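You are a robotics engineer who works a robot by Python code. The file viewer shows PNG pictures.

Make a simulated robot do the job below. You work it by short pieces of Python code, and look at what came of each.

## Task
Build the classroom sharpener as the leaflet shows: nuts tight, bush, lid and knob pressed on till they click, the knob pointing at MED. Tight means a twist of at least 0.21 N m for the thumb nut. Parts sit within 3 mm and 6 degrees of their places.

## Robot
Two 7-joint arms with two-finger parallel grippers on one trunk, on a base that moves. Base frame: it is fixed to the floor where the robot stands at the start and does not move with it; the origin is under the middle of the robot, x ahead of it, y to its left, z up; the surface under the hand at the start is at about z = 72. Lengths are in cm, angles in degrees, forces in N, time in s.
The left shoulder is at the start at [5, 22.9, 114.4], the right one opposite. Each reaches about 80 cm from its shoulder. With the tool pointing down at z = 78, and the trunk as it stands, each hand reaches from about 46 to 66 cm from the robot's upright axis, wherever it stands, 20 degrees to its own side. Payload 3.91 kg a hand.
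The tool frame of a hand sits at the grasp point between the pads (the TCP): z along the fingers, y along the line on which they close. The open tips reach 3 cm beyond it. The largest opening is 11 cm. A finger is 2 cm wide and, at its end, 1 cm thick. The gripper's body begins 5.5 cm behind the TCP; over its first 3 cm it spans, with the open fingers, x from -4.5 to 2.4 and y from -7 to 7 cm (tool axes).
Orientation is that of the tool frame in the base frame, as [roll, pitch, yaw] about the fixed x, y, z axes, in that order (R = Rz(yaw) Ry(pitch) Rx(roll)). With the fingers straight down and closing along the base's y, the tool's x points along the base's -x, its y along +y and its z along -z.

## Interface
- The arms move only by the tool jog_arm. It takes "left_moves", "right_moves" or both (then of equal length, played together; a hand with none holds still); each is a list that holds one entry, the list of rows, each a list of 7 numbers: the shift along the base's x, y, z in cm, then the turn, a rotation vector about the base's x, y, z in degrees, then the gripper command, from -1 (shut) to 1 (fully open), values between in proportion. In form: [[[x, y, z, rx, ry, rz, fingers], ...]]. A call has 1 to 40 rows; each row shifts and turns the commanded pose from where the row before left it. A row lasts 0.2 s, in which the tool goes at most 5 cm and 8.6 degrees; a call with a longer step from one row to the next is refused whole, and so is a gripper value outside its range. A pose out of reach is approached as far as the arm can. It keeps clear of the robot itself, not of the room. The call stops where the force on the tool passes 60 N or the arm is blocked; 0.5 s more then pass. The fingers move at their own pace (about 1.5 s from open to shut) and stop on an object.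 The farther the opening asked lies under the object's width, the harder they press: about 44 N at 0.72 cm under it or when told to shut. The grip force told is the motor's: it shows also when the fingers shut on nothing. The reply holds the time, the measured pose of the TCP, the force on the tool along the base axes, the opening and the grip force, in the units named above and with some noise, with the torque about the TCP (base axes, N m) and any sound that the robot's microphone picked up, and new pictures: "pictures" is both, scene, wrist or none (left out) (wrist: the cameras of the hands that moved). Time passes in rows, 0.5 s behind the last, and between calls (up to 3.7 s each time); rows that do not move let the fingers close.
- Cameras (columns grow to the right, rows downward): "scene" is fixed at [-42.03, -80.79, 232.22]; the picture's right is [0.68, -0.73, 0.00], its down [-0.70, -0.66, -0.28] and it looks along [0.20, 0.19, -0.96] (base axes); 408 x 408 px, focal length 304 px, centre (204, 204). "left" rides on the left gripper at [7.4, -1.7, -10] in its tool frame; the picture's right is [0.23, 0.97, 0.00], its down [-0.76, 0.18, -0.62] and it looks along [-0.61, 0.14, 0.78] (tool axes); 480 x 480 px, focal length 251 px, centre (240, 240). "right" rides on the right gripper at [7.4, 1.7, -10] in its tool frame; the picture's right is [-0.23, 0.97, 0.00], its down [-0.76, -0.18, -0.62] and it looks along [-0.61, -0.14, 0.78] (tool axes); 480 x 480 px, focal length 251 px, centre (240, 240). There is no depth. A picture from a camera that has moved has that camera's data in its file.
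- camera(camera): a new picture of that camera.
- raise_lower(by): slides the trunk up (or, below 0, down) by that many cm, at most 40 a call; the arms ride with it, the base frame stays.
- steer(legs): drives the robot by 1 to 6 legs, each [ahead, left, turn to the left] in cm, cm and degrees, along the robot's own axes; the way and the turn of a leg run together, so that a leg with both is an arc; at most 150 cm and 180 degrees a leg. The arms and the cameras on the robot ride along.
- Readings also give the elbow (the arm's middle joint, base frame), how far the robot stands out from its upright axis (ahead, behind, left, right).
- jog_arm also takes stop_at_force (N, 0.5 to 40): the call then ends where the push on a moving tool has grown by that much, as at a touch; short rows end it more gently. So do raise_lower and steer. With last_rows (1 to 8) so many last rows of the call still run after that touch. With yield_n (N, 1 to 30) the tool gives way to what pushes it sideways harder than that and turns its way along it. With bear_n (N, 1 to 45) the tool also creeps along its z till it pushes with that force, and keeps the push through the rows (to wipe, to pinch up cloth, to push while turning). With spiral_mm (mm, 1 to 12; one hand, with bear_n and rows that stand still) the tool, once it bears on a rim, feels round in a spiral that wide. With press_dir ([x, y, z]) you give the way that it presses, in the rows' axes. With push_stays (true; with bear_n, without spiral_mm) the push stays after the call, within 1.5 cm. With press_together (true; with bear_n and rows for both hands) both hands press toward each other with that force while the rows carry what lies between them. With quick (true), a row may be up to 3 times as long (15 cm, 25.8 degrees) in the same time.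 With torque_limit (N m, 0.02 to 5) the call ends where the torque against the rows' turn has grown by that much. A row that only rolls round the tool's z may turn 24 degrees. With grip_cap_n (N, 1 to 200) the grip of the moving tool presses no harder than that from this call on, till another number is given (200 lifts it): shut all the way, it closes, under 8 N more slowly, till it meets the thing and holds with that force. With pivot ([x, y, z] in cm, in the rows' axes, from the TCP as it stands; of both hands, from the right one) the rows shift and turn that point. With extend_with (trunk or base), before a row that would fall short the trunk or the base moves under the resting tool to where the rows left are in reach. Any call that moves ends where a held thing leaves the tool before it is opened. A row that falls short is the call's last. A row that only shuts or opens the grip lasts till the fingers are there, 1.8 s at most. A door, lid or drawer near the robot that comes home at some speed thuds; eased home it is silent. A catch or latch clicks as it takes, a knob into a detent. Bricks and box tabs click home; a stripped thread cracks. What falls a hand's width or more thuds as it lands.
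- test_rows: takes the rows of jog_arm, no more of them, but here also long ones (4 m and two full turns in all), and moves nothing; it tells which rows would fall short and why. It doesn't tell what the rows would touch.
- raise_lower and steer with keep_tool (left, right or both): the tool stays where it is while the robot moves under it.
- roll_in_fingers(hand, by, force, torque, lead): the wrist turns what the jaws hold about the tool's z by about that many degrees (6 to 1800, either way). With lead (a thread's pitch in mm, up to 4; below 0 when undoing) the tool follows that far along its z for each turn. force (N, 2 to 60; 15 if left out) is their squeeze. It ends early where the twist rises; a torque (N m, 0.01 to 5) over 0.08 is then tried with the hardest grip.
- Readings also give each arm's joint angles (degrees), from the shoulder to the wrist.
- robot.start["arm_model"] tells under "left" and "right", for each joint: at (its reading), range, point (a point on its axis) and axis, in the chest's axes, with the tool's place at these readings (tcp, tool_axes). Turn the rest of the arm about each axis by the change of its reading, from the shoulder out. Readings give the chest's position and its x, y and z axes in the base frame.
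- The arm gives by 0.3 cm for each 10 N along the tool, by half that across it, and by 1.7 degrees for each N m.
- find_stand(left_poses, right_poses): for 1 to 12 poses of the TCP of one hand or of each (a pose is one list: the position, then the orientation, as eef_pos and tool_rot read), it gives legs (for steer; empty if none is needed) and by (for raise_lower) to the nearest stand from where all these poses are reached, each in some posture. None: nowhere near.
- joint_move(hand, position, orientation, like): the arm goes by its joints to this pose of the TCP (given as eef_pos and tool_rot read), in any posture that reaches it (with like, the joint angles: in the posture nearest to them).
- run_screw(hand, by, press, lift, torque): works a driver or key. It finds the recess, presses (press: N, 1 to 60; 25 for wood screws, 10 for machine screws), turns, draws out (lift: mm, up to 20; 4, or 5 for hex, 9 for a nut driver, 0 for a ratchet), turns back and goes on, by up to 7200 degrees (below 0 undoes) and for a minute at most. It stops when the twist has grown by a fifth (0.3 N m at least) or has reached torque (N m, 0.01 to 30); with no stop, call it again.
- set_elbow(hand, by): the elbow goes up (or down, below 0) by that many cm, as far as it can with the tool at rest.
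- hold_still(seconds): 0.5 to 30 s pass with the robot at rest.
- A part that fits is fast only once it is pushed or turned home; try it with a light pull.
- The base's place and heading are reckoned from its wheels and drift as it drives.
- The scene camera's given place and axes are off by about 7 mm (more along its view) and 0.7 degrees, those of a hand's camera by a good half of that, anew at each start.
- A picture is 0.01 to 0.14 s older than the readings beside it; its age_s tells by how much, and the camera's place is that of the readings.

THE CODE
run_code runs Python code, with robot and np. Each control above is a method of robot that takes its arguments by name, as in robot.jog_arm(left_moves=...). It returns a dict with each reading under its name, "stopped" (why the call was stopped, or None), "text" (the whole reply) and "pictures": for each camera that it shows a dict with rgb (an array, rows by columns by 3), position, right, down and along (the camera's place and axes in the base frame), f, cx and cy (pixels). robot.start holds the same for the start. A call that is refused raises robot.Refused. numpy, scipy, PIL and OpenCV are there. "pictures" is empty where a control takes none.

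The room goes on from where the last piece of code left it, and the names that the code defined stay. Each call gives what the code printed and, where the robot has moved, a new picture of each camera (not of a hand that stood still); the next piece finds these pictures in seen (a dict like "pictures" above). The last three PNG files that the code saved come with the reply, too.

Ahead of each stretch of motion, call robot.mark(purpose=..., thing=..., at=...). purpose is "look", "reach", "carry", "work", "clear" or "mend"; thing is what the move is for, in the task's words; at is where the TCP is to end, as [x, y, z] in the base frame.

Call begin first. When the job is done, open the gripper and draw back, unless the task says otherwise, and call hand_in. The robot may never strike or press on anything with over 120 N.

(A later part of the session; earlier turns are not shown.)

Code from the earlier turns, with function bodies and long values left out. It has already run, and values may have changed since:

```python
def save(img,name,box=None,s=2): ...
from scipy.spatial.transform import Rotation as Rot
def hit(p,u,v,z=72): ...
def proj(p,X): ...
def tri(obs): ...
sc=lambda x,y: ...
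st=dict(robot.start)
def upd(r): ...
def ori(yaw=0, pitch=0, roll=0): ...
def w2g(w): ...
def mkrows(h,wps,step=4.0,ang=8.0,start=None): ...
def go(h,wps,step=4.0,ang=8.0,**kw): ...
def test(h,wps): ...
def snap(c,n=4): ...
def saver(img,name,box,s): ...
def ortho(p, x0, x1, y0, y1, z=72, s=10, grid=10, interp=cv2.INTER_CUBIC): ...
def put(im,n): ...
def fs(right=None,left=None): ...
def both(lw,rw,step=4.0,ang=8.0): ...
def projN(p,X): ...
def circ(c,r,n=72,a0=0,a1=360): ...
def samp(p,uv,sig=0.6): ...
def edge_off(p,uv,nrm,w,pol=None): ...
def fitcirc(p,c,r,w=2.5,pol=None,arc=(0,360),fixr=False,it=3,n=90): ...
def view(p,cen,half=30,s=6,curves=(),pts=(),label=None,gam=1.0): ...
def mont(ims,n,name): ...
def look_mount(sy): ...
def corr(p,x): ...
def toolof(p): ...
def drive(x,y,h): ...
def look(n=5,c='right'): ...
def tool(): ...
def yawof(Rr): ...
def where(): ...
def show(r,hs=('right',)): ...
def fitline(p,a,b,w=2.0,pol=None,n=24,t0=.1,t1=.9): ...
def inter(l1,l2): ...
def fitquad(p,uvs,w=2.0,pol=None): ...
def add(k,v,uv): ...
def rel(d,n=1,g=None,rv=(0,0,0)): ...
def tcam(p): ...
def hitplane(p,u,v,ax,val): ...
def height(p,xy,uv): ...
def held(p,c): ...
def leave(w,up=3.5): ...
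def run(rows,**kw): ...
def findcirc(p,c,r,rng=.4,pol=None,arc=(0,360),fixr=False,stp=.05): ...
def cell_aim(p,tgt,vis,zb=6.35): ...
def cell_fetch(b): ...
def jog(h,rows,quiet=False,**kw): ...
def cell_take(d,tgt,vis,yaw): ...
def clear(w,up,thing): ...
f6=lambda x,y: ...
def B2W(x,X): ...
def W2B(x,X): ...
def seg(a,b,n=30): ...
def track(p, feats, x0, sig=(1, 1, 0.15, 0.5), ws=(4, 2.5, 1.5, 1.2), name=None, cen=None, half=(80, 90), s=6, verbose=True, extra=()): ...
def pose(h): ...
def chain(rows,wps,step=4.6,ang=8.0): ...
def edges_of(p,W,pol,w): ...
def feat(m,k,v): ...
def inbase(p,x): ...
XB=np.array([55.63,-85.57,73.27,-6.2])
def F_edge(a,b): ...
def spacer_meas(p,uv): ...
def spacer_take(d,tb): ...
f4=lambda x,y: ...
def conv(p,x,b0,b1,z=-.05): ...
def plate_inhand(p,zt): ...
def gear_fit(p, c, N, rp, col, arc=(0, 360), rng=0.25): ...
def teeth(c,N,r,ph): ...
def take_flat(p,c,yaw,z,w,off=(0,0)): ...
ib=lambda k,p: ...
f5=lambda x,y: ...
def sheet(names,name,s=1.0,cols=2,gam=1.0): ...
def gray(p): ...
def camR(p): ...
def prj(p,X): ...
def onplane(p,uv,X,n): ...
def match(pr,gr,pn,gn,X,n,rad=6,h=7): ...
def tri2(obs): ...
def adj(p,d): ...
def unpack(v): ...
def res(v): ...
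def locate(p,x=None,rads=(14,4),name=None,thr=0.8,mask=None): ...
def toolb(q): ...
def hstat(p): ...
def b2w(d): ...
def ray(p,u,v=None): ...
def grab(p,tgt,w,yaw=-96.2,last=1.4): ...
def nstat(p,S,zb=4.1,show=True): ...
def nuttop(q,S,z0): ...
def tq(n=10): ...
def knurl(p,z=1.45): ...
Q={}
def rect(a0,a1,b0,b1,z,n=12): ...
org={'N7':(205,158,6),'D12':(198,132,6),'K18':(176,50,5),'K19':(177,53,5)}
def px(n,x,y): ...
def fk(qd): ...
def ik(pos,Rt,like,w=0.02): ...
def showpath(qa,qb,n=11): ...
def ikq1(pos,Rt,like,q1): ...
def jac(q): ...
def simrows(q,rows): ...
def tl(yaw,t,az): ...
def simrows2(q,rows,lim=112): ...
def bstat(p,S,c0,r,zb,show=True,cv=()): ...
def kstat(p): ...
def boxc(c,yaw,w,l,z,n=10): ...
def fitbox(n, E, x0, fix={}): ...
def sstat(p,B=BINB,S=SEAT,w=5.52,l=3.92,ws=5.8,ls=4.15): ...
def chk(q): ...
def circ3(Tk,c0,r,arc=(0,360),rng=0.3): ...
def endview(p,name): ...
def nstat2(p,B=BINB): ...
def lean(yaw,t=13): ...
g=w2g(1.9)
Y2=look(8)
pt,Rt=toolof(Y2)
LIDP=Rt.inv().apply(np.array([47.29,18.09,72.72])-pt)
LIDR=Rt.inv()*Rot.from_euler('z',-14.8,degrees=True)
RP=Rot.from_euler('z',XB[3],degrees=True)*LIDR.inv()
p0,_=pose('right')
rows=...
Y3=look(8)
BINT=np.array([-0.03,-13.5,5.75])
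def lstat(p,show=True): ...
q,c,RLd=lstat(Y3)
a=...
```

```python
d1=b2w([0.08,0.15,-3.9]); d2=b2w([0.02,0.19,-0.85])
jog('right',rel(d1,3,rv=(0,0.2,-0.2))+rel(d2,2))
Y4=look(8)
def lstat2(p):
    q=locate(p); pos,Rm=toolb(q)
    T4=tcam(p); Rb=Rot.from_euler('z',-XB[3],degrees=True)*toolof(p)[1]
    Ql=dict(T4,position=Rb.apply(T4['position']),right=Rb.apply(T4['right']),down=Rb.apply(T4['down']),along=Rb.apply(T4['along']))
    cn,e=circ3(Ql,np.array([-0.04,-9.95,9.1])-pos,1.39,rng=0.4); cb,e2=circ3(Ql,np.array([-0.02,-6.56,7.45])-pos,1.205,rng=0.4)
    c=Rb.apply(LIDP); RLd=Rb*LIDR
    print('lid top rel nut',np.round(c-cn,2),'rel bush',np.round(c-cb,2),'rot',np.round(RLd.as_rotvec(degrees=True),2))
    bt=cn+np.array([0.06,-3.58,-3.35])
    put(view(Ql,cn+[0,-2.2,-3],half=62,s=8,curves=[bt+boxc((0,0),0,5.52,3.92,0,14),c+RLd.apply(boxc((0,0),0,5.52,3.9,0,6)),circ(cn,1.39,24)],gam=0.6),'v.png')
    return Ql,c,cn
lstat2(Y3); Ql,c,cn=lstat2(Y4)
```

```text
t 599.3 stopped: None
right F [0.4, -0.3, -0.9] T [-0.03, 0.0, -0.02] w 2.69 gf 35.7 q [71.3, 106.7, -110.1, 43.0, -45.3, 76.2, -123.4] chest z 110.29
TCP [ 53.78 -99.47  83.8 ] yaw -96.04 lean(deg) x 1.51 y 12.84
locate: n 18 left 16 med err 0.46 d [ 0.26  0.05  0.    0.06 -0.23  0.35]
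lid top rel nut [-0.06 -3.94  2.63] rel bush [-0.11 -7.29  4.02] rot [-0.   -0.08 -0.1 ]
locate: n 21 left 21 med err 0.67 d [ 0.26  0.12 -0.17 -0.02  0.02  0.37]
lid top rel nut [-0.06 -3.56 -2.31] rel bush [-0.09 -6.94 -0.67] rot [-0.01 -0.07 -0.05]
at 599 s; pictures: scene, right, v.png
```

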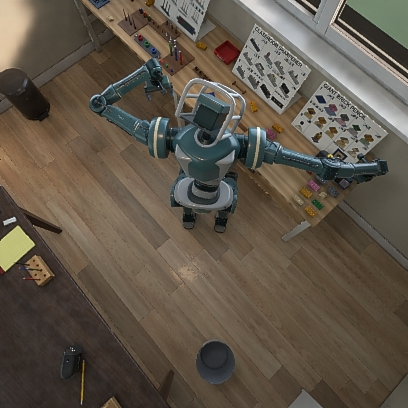

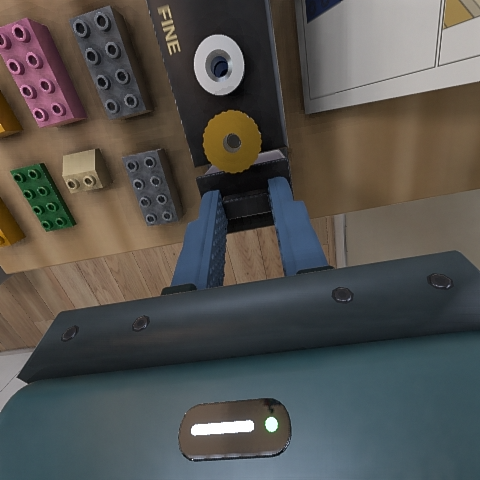

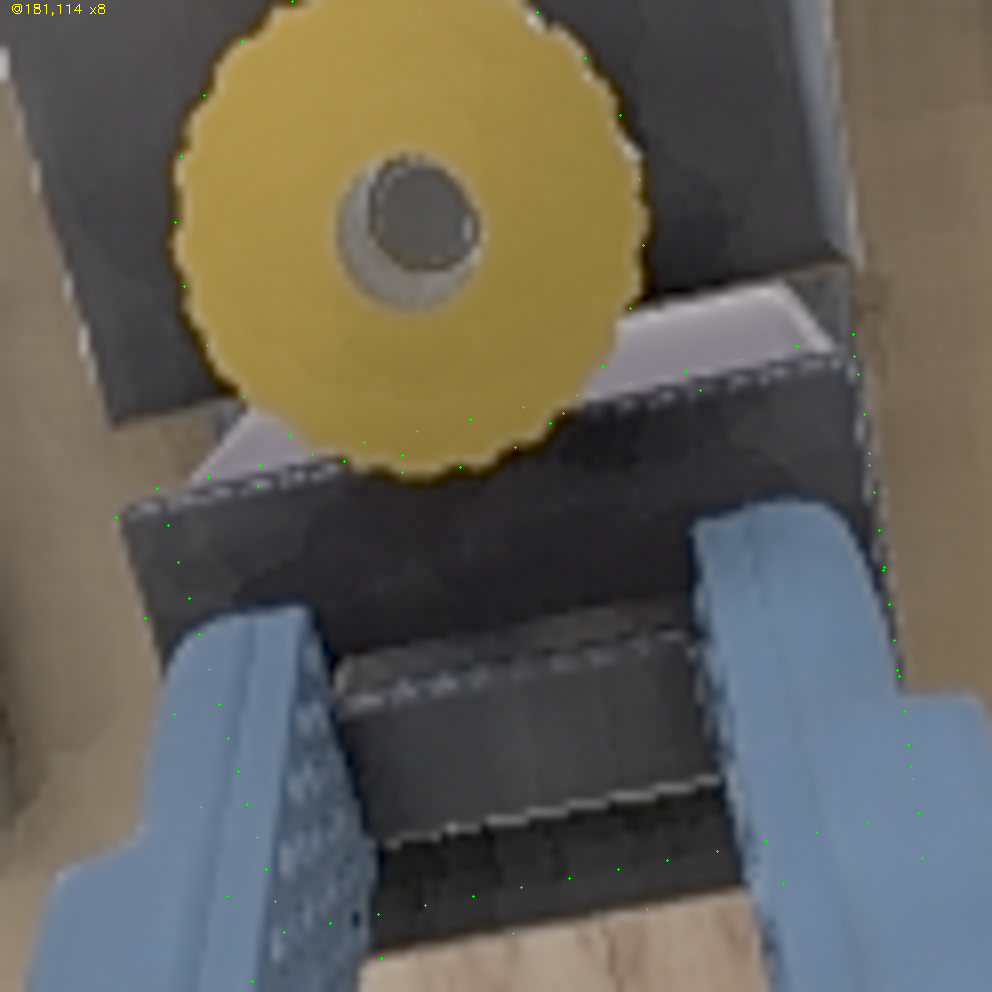

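```python
robot.mark(purpose='work',thing='lid',at=[53.9,-99.5,82.9])
dw=b2w([0.09,-0.01,0])
jog('right',rel((dw[0],dw[1],-0.05),1)+rel((0,0,-1.5),10),stop_at_force=9)
Y5=look(8); Ql,c,cn=lstat2(Y5)
```

```text
t 601.7 stopped: stopped in row 9 (right hand): the force on the tool changed by as much as was asked; the commanded pose now lies on the row's line, as far along as the tool got
right F [-1.9, -0.3, -0.3] T [-0.04, 0.12, -0.03] w 2.69 gf 35.7 q [72.2, 105.3, -112.9, 41.3, -43.7, 75.7, -124.3] chest z 110.29
  > heard: snap
  > stopped in row 9 (right hand): the force on the tool changed by as much as was asked; the commanded pose now lies on the row's line, as far along as the tool got
TCP [ 53.88 -99.69  83.07] yaw -96.23 lean(deg) x 1.34 y 12.73
locate: n 19 left 19 med err 0.7 d [ 0.28  0.25 -0.13  0.02 -0.    0.45]
lid top rel nut [ 0.05 -3.63 -2.99] rel bush [ 0.02 -7.01 -1.4 ] rot [-0.14  0.13 -0.2 ]
at 602 s; pictures: scene, right, v.png
```

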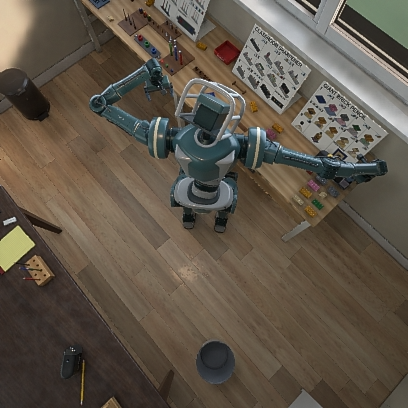

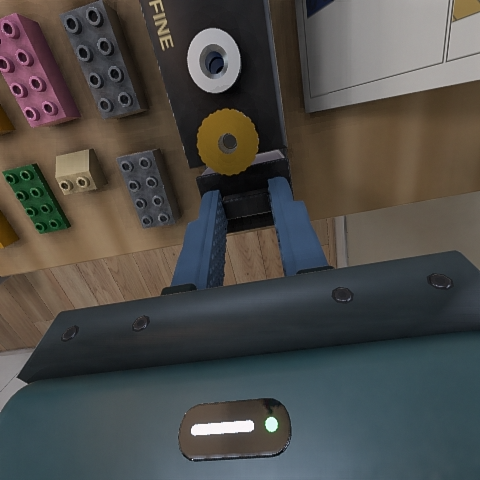

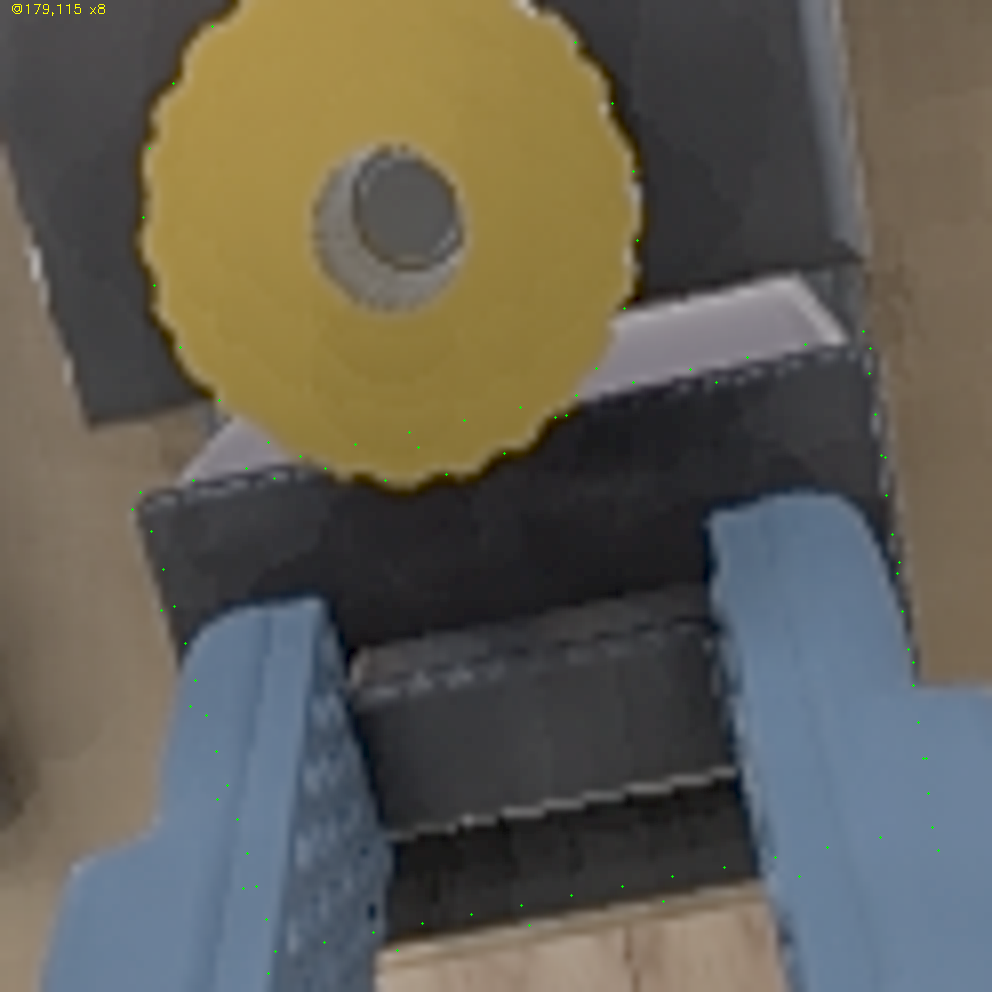

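```python
jog('right',rel((-0.04,0,-0.45),2)+rel((0,0,0),2))
Y6=look(6); Q6,c6,cn6=lstat2(Y6); print(st.get('right_mean force'))
fz=st['right_mean force'][2]
up=min(0.8,fz*0.05+0.27)
jog('right',rel((0,0,up),4)+rel((0,0,0),2),stop_at_force=fz+4)
Y7=look(6); Q7,c7,cn7=lstat2(Y7); print(up,st.get('right_mean force'))
mont([view(tcam(p_),LIDP+np.array([2.4,-0,0.5]),half=56,s=8,gam=0.6) for p_ in (Y6,Y7)],2,'m.png')
```

```text
t 602.5 stopped: None
right F [-1.9, 0.1, 12.1] T [0.02, 0.19, 0.0] w 2.69 gf 35.2 q [72.5, 105.1, -113.7, 40.8, -43.0, 75.6, -124.7] chest z 110.24
TCP [ 53.82 -99.58  83.13] yaw -96.18 lean(deg) x 1.48 y 12.76
locate: n 19 left 19 med err 0.76 d [ 0.31  0.12 -0.25  0.01  0.01  0.29]
lid top rel nut [ 0.04 -3.63 -3.02] rel bush [ 0.   -7.   -1.42] rot [-0.1  -0.02 -0.18]
[-1.88, -0.99, 11.4]
t 603.9 stopped: None
right F [-2.0, -1.4, -2.1] T [-0.08, 0.15, 0.0] w 2.69 gf 34.9 q [71.4, 105.7, -111.4, 41.9, -44.3, 76.0, -123.8] chest z 110.23
TCP [ 53.73 -99.52  83.33] yaw -96.21 lean(deg) x 1.21 y 12.65
locate: n 21 left 20 med err 0.49 d [ 0.45  0.07 -0.03  0.05 -0.07  0.3 ]
lid top rel nut [ 0.06 -3.62 -2.65] rel bush [ 0.03 -6.99 -1.06] rot [-0.24  0.24 -0.16]
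0.8 [-1.2, -0.44, -0.97]
at 604 s; pictures: scene, right, v.png, m.png
```

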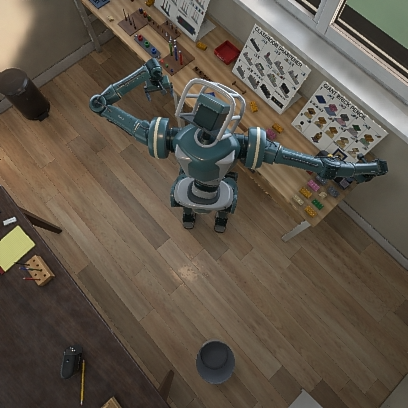

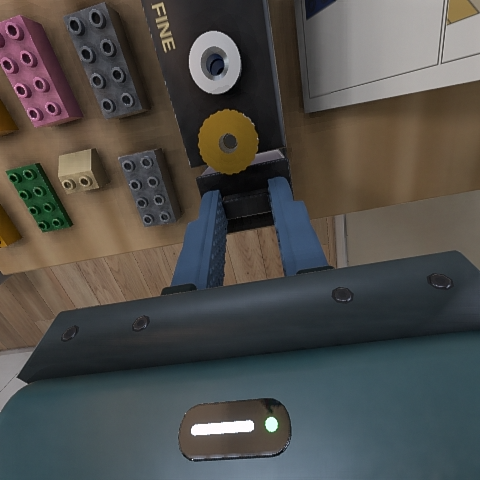

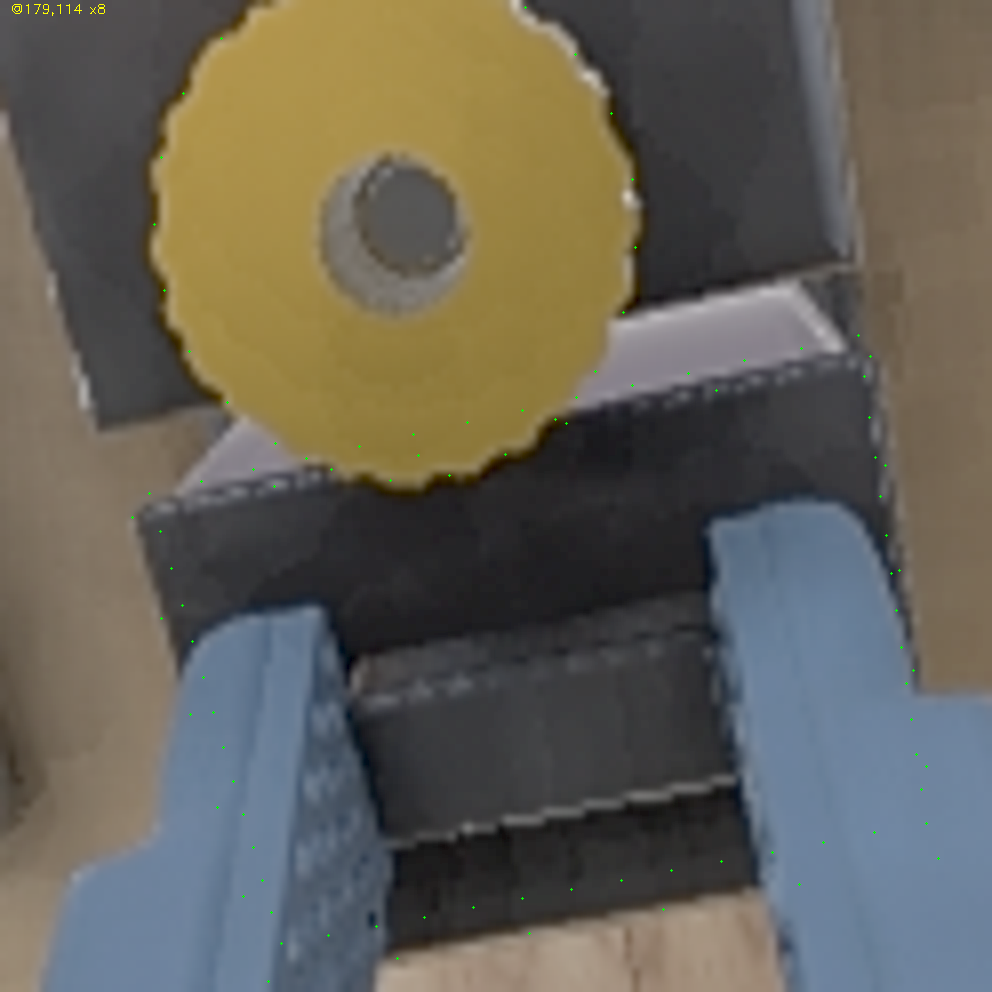

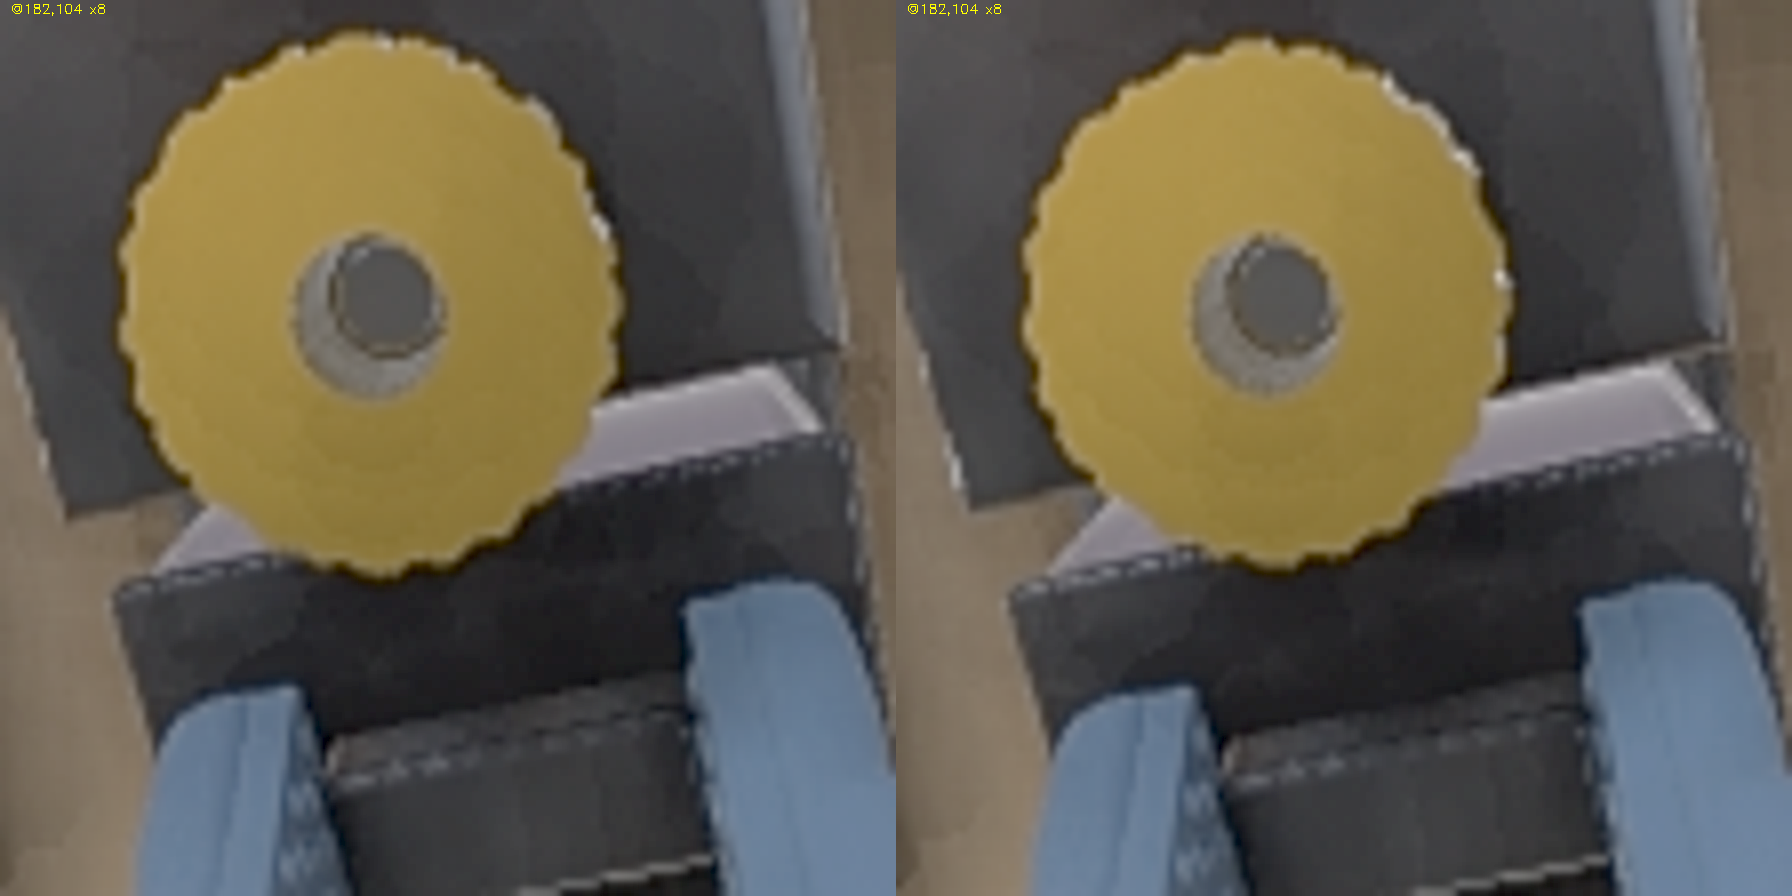

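```python
jog('right',rel((-0.04,-0.01,-0.6),4)+rel((0,0,0),2),stop_at_force=8)
Y8=look(6); Q8,c8,cn8=lstat2(Y8); print(st.get('right_mean force'))
```

```text
t 605.3 stopped: None
right F [-1.4, -0.7, 5.3] T [-0.02, 0.08, -0.02] w 2.69 gf 36.1 q [72.1, 105.3, -113.1, 41.3, -43.3, 75.5, -124.5] chest z 110.24
TCP [ 53.79 -99.51  83.08] yaw -96.08 lean(deg) x 1.43 y 12.68
locate: n 19 left 19 med err 0.47 d [ 0.38  0.04 -0.12  0.03 -0.03  0.13]
lid top rel nut [ 0.05 -3.63 -3.01] rel bush [ 0.02 -7.   -1.4 ] rot [-0.18  0.01 -0.07]
[-1.76, -1.11, 4.62]
at 605 s; pictures: scene, right, v.png
```

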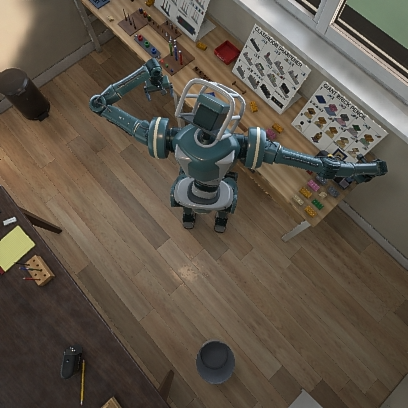

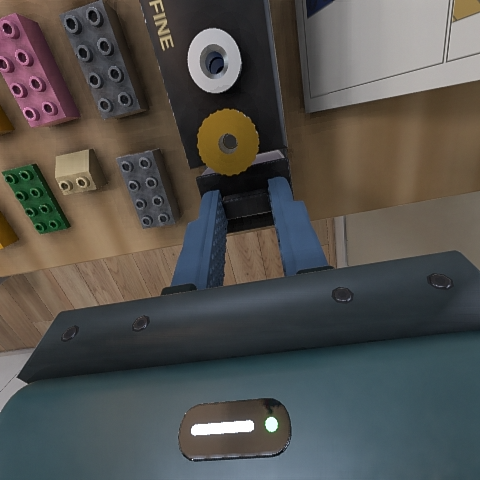

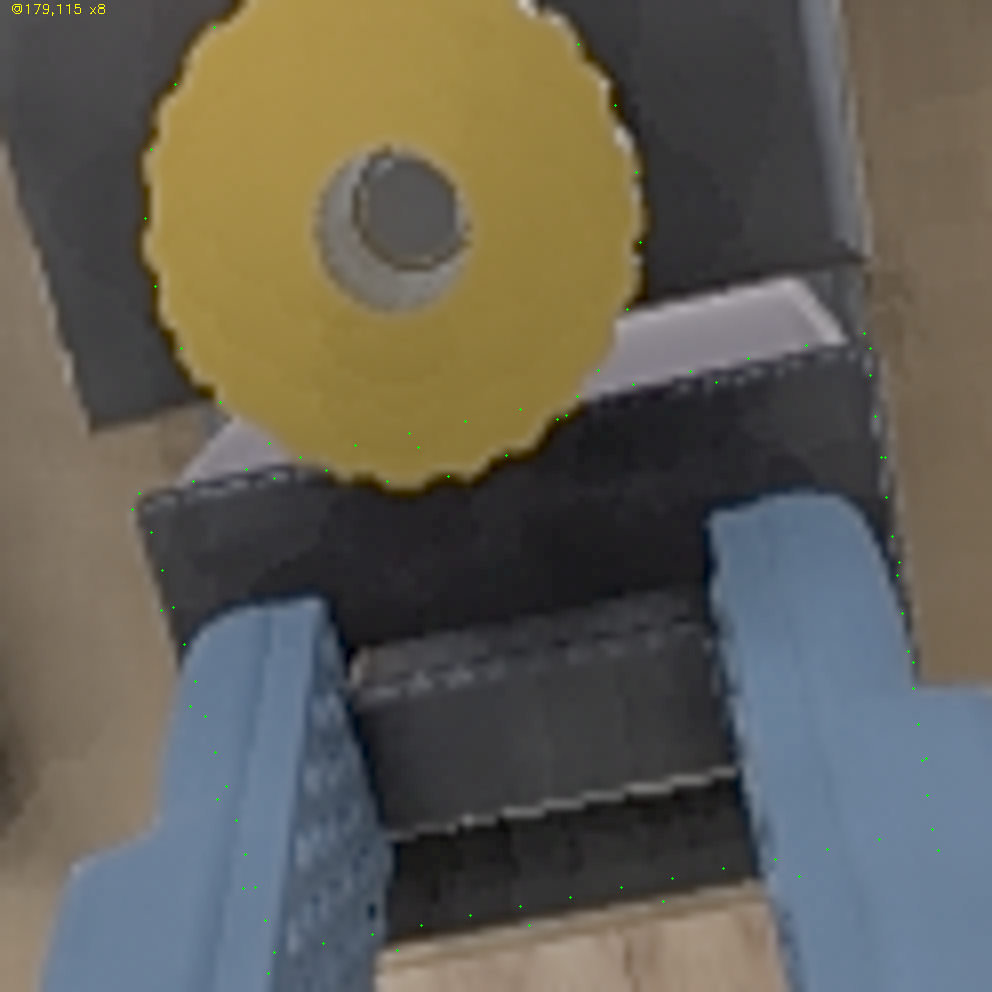

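```python
robot.mark(purpose='clear',thing='lid',at=[45,-86,95])
g=w2g(4.6)
rows0=rel((0,0,0),1,g=g)+rel((0,0,4.5),2,g=g)
rows=chain(rows0,[((51,-95.5,92),lean(-96.2,6),0.3,3.5),((45,-86,95),ori(-96.2),1.0,3.5)])
run(rows)
Z1=look(8); ZS=snap('scene',8)
save((255*(Z1['rgb']/255.)**0.7).astype(np.uint8),'z1.png',s=2)
put(view(Z1,(55,-89,77),half=90,s=5,gam=0.6),'v.png')
save(ZS['rgb'],'zs.png',s=3)
```

```text
t 608.4 stopped: None
right F [-0.3, -1.1, -0.8] T [0.04, 0.02, -0.02] w 11.0 gf 0.1 q [50.9, 141.2, -80.0, 108.7, -65.2, 66.6, -83.9] chest z 110.24
TCP [ 45.   -85.9   94.68] yaw -96.48 lean(deg) x 0.13 y 0.18
at 608 s; pictures: scene, right, z1.png, v.png, zs.png
```

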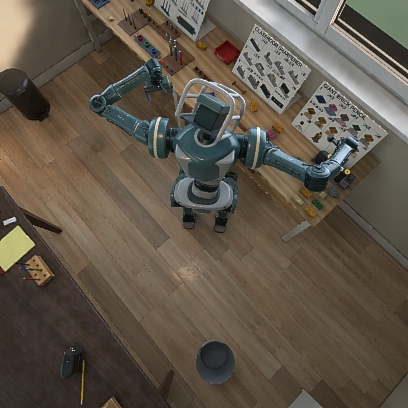

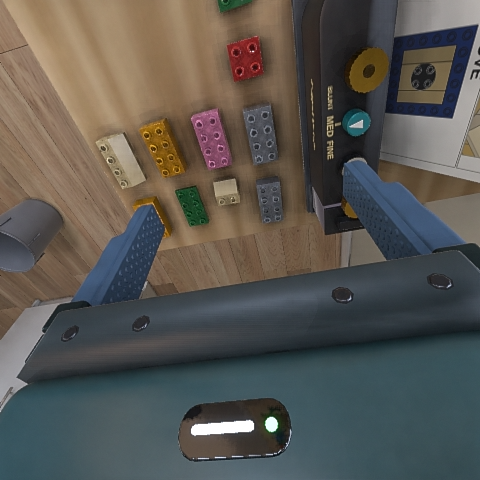

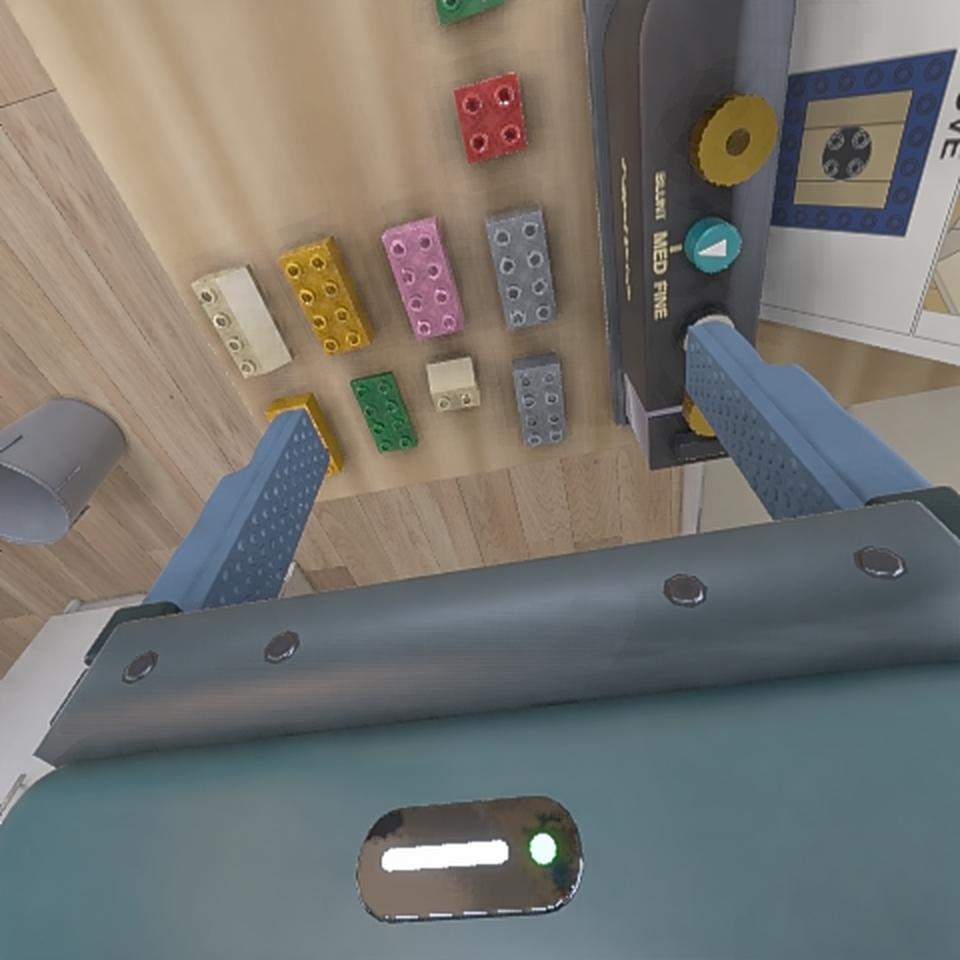

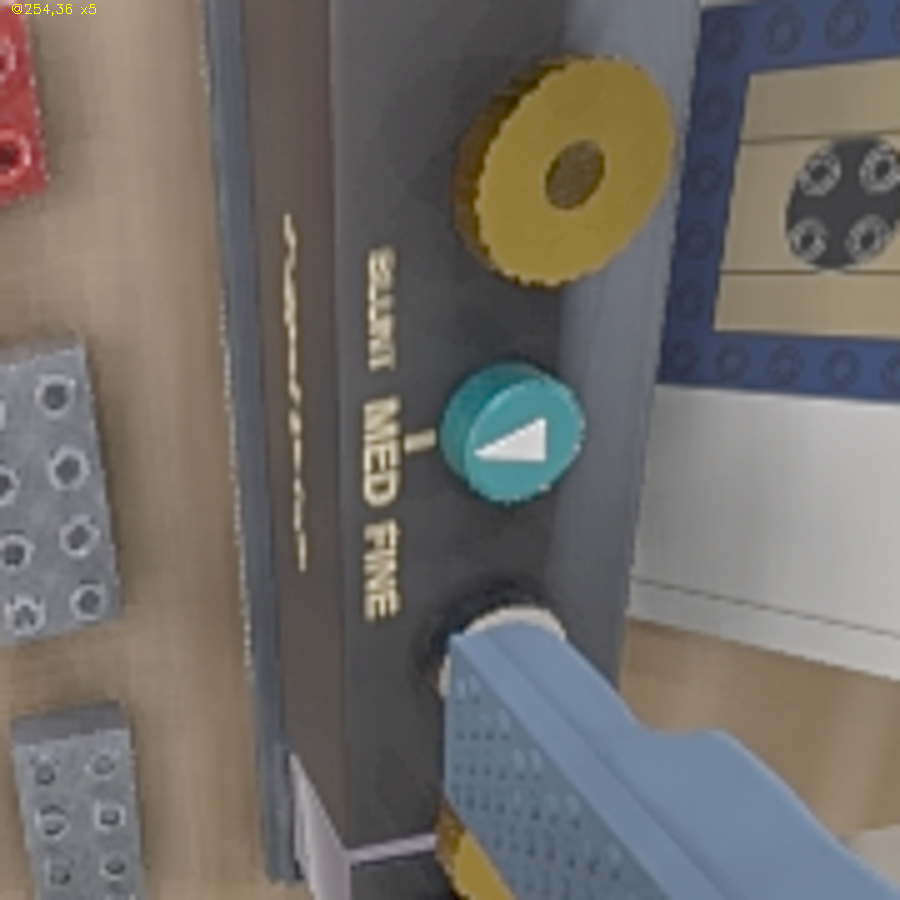

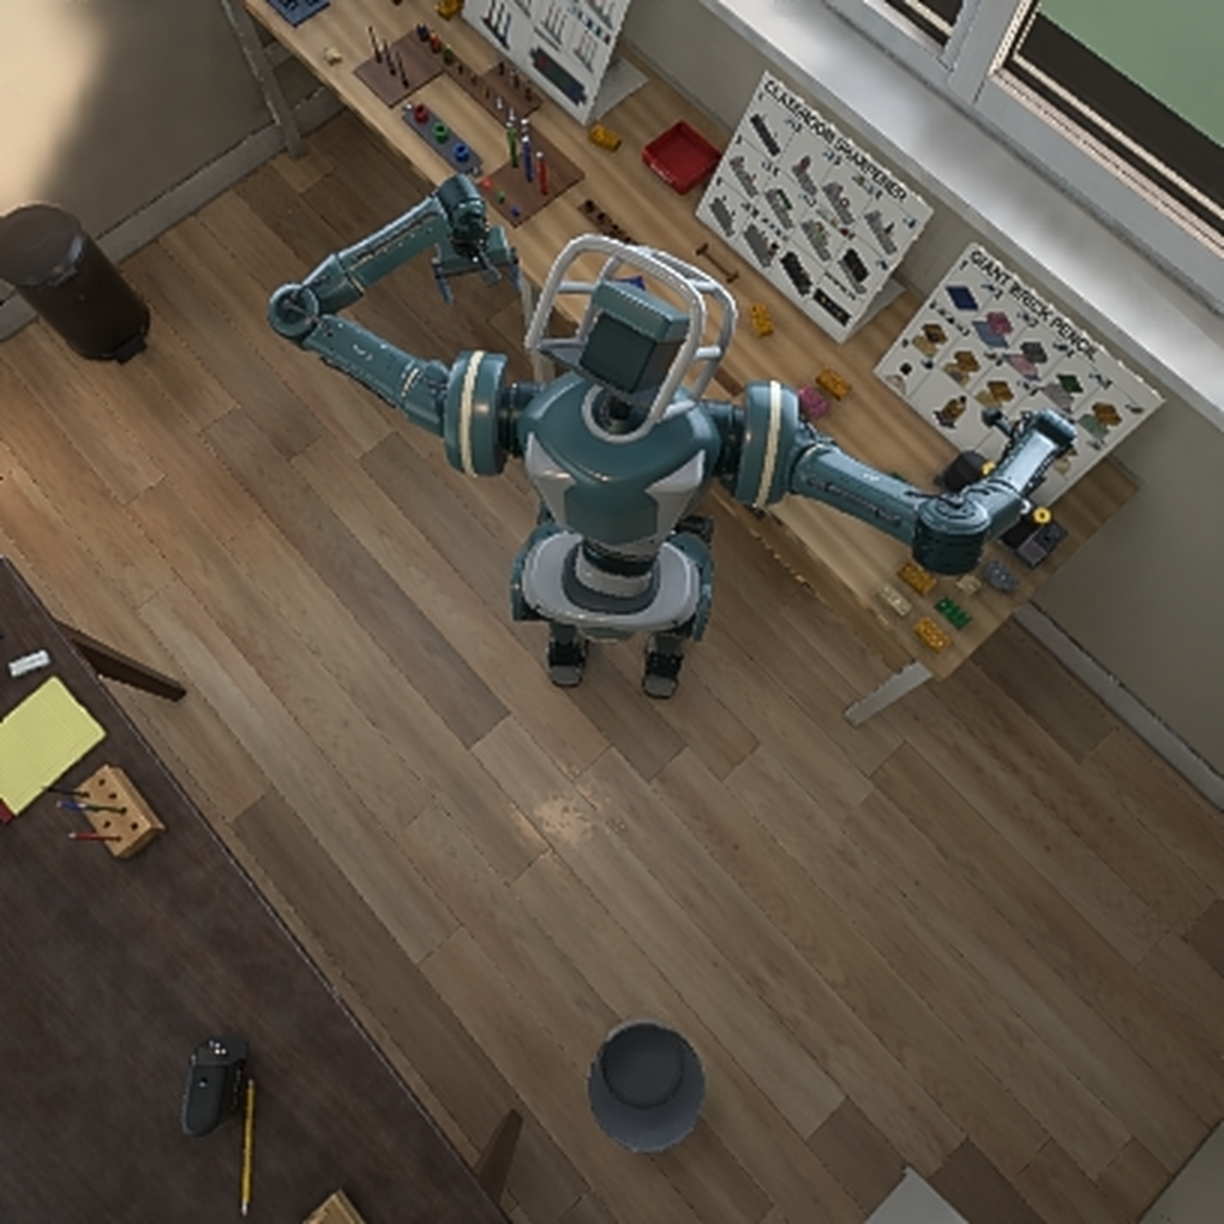

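```python
qz=locate(Z1); org['Z1']=(254,36,5); Q['Z1']=qz
P=[hit(*px('Z1',*c),7.85) for c in [(471,455),(545,417),(545,463)]]; d=P[0]-(P[1]+P[2])/2; print('arrow heading in base axes',np.degrees(np.arctan2(d[1],d[0])))
org['W8']=(197,131,10); P=[hit(*px('W8',*c),7.85) for c in [(322,440),(489,348),(512,455)]]; d=P[0]-(P[1]+P[2])/2; print('earlier',np.degrees(np.arctan2(d[1],d[0])))
put(view(qz,(0,-12,4),half=45,s=9,gam=0.55,curves=[boxc((0,-13.5),0,5.52,3.9,6.05,12),boxc((0,-13.5),0,5.8,4.15,0.2,12)]),'v.png')
s0=robot.start['pictures']['scene']['rgb']
im=np.hstack([np.clip(s0[0:240,100:408],0,255).astype(np.uint8),np.clip(ZS['rgb'][0:240,100:408],0,255).astype(np.uint8)])
save(im,'cmp.png',s=3)
```

```text
locate: n 27 left 13 med err 0.42 d [ 0.2   0.02  0.03  0.01 -0.01  0.7 ]
arrow heading in base axes 178.51202805361788
earlier -179.17219988943202
at 608 s; pictures: v.png, cmp.png
```

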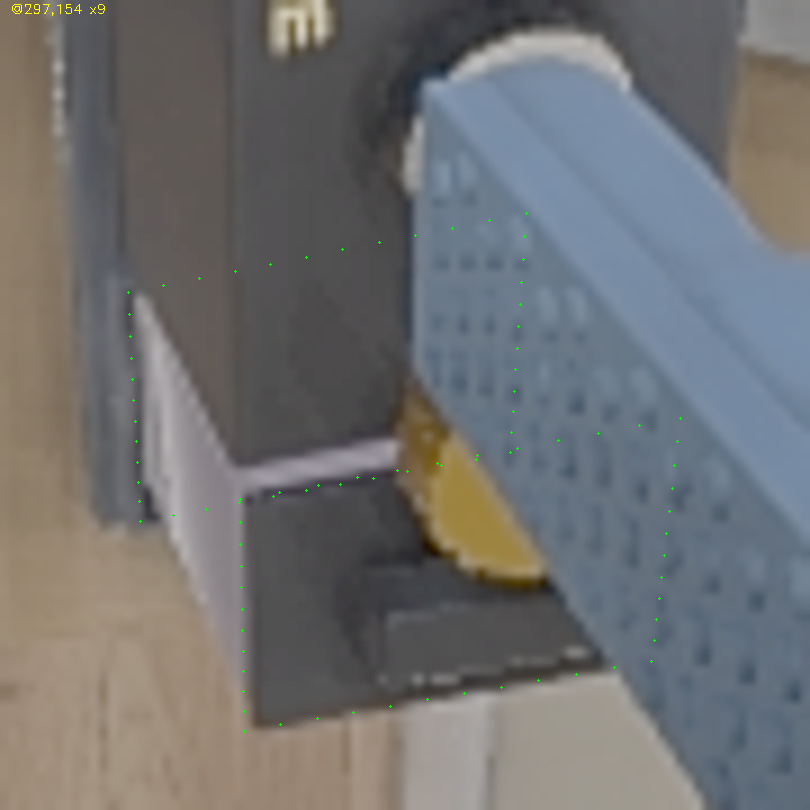

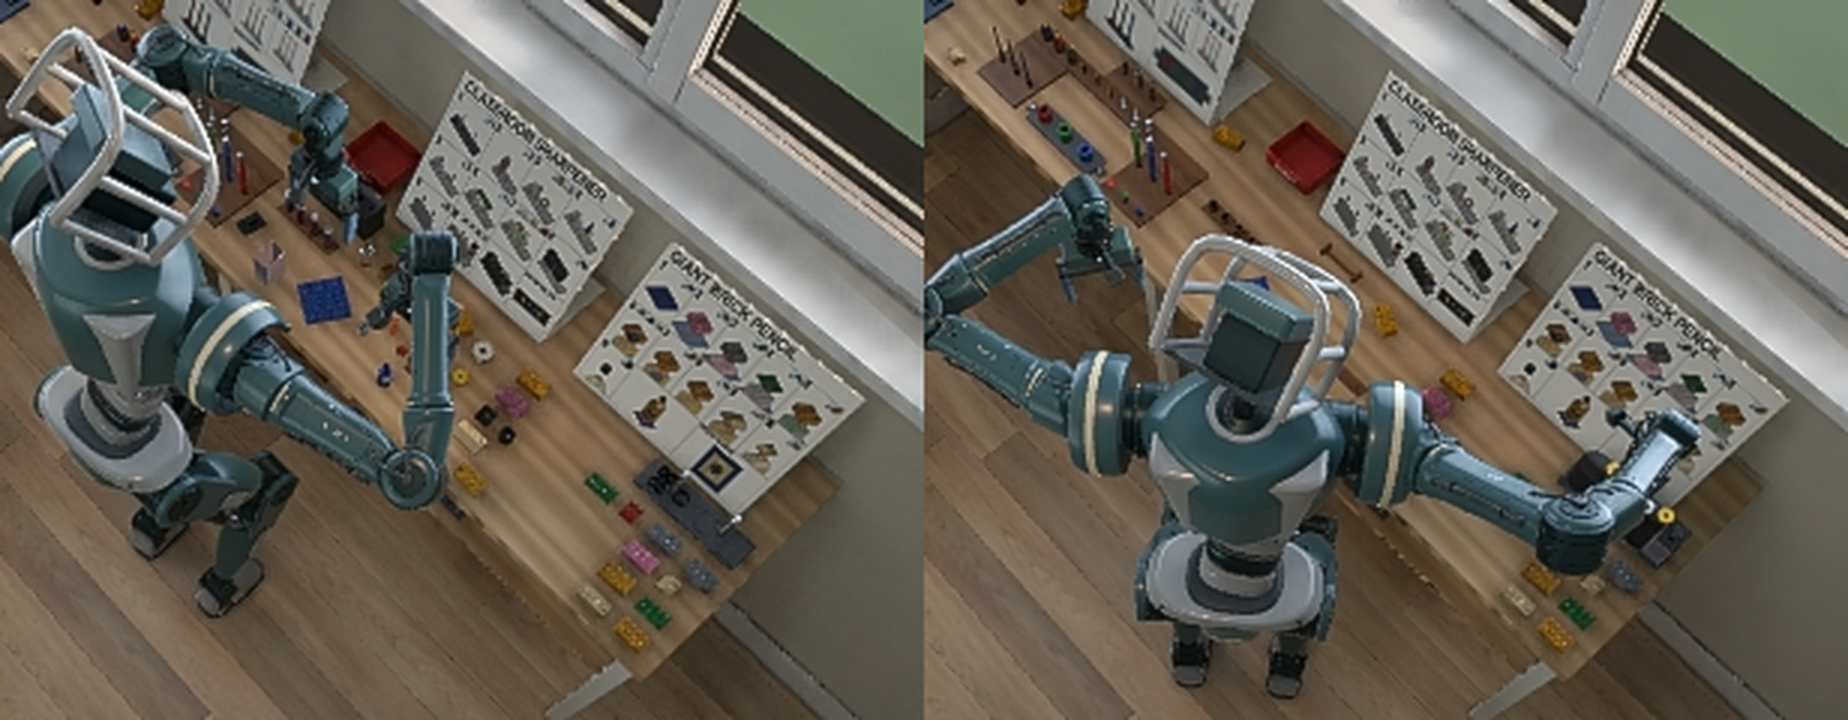

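Request:
hand_in()

```text
Handed in.
```

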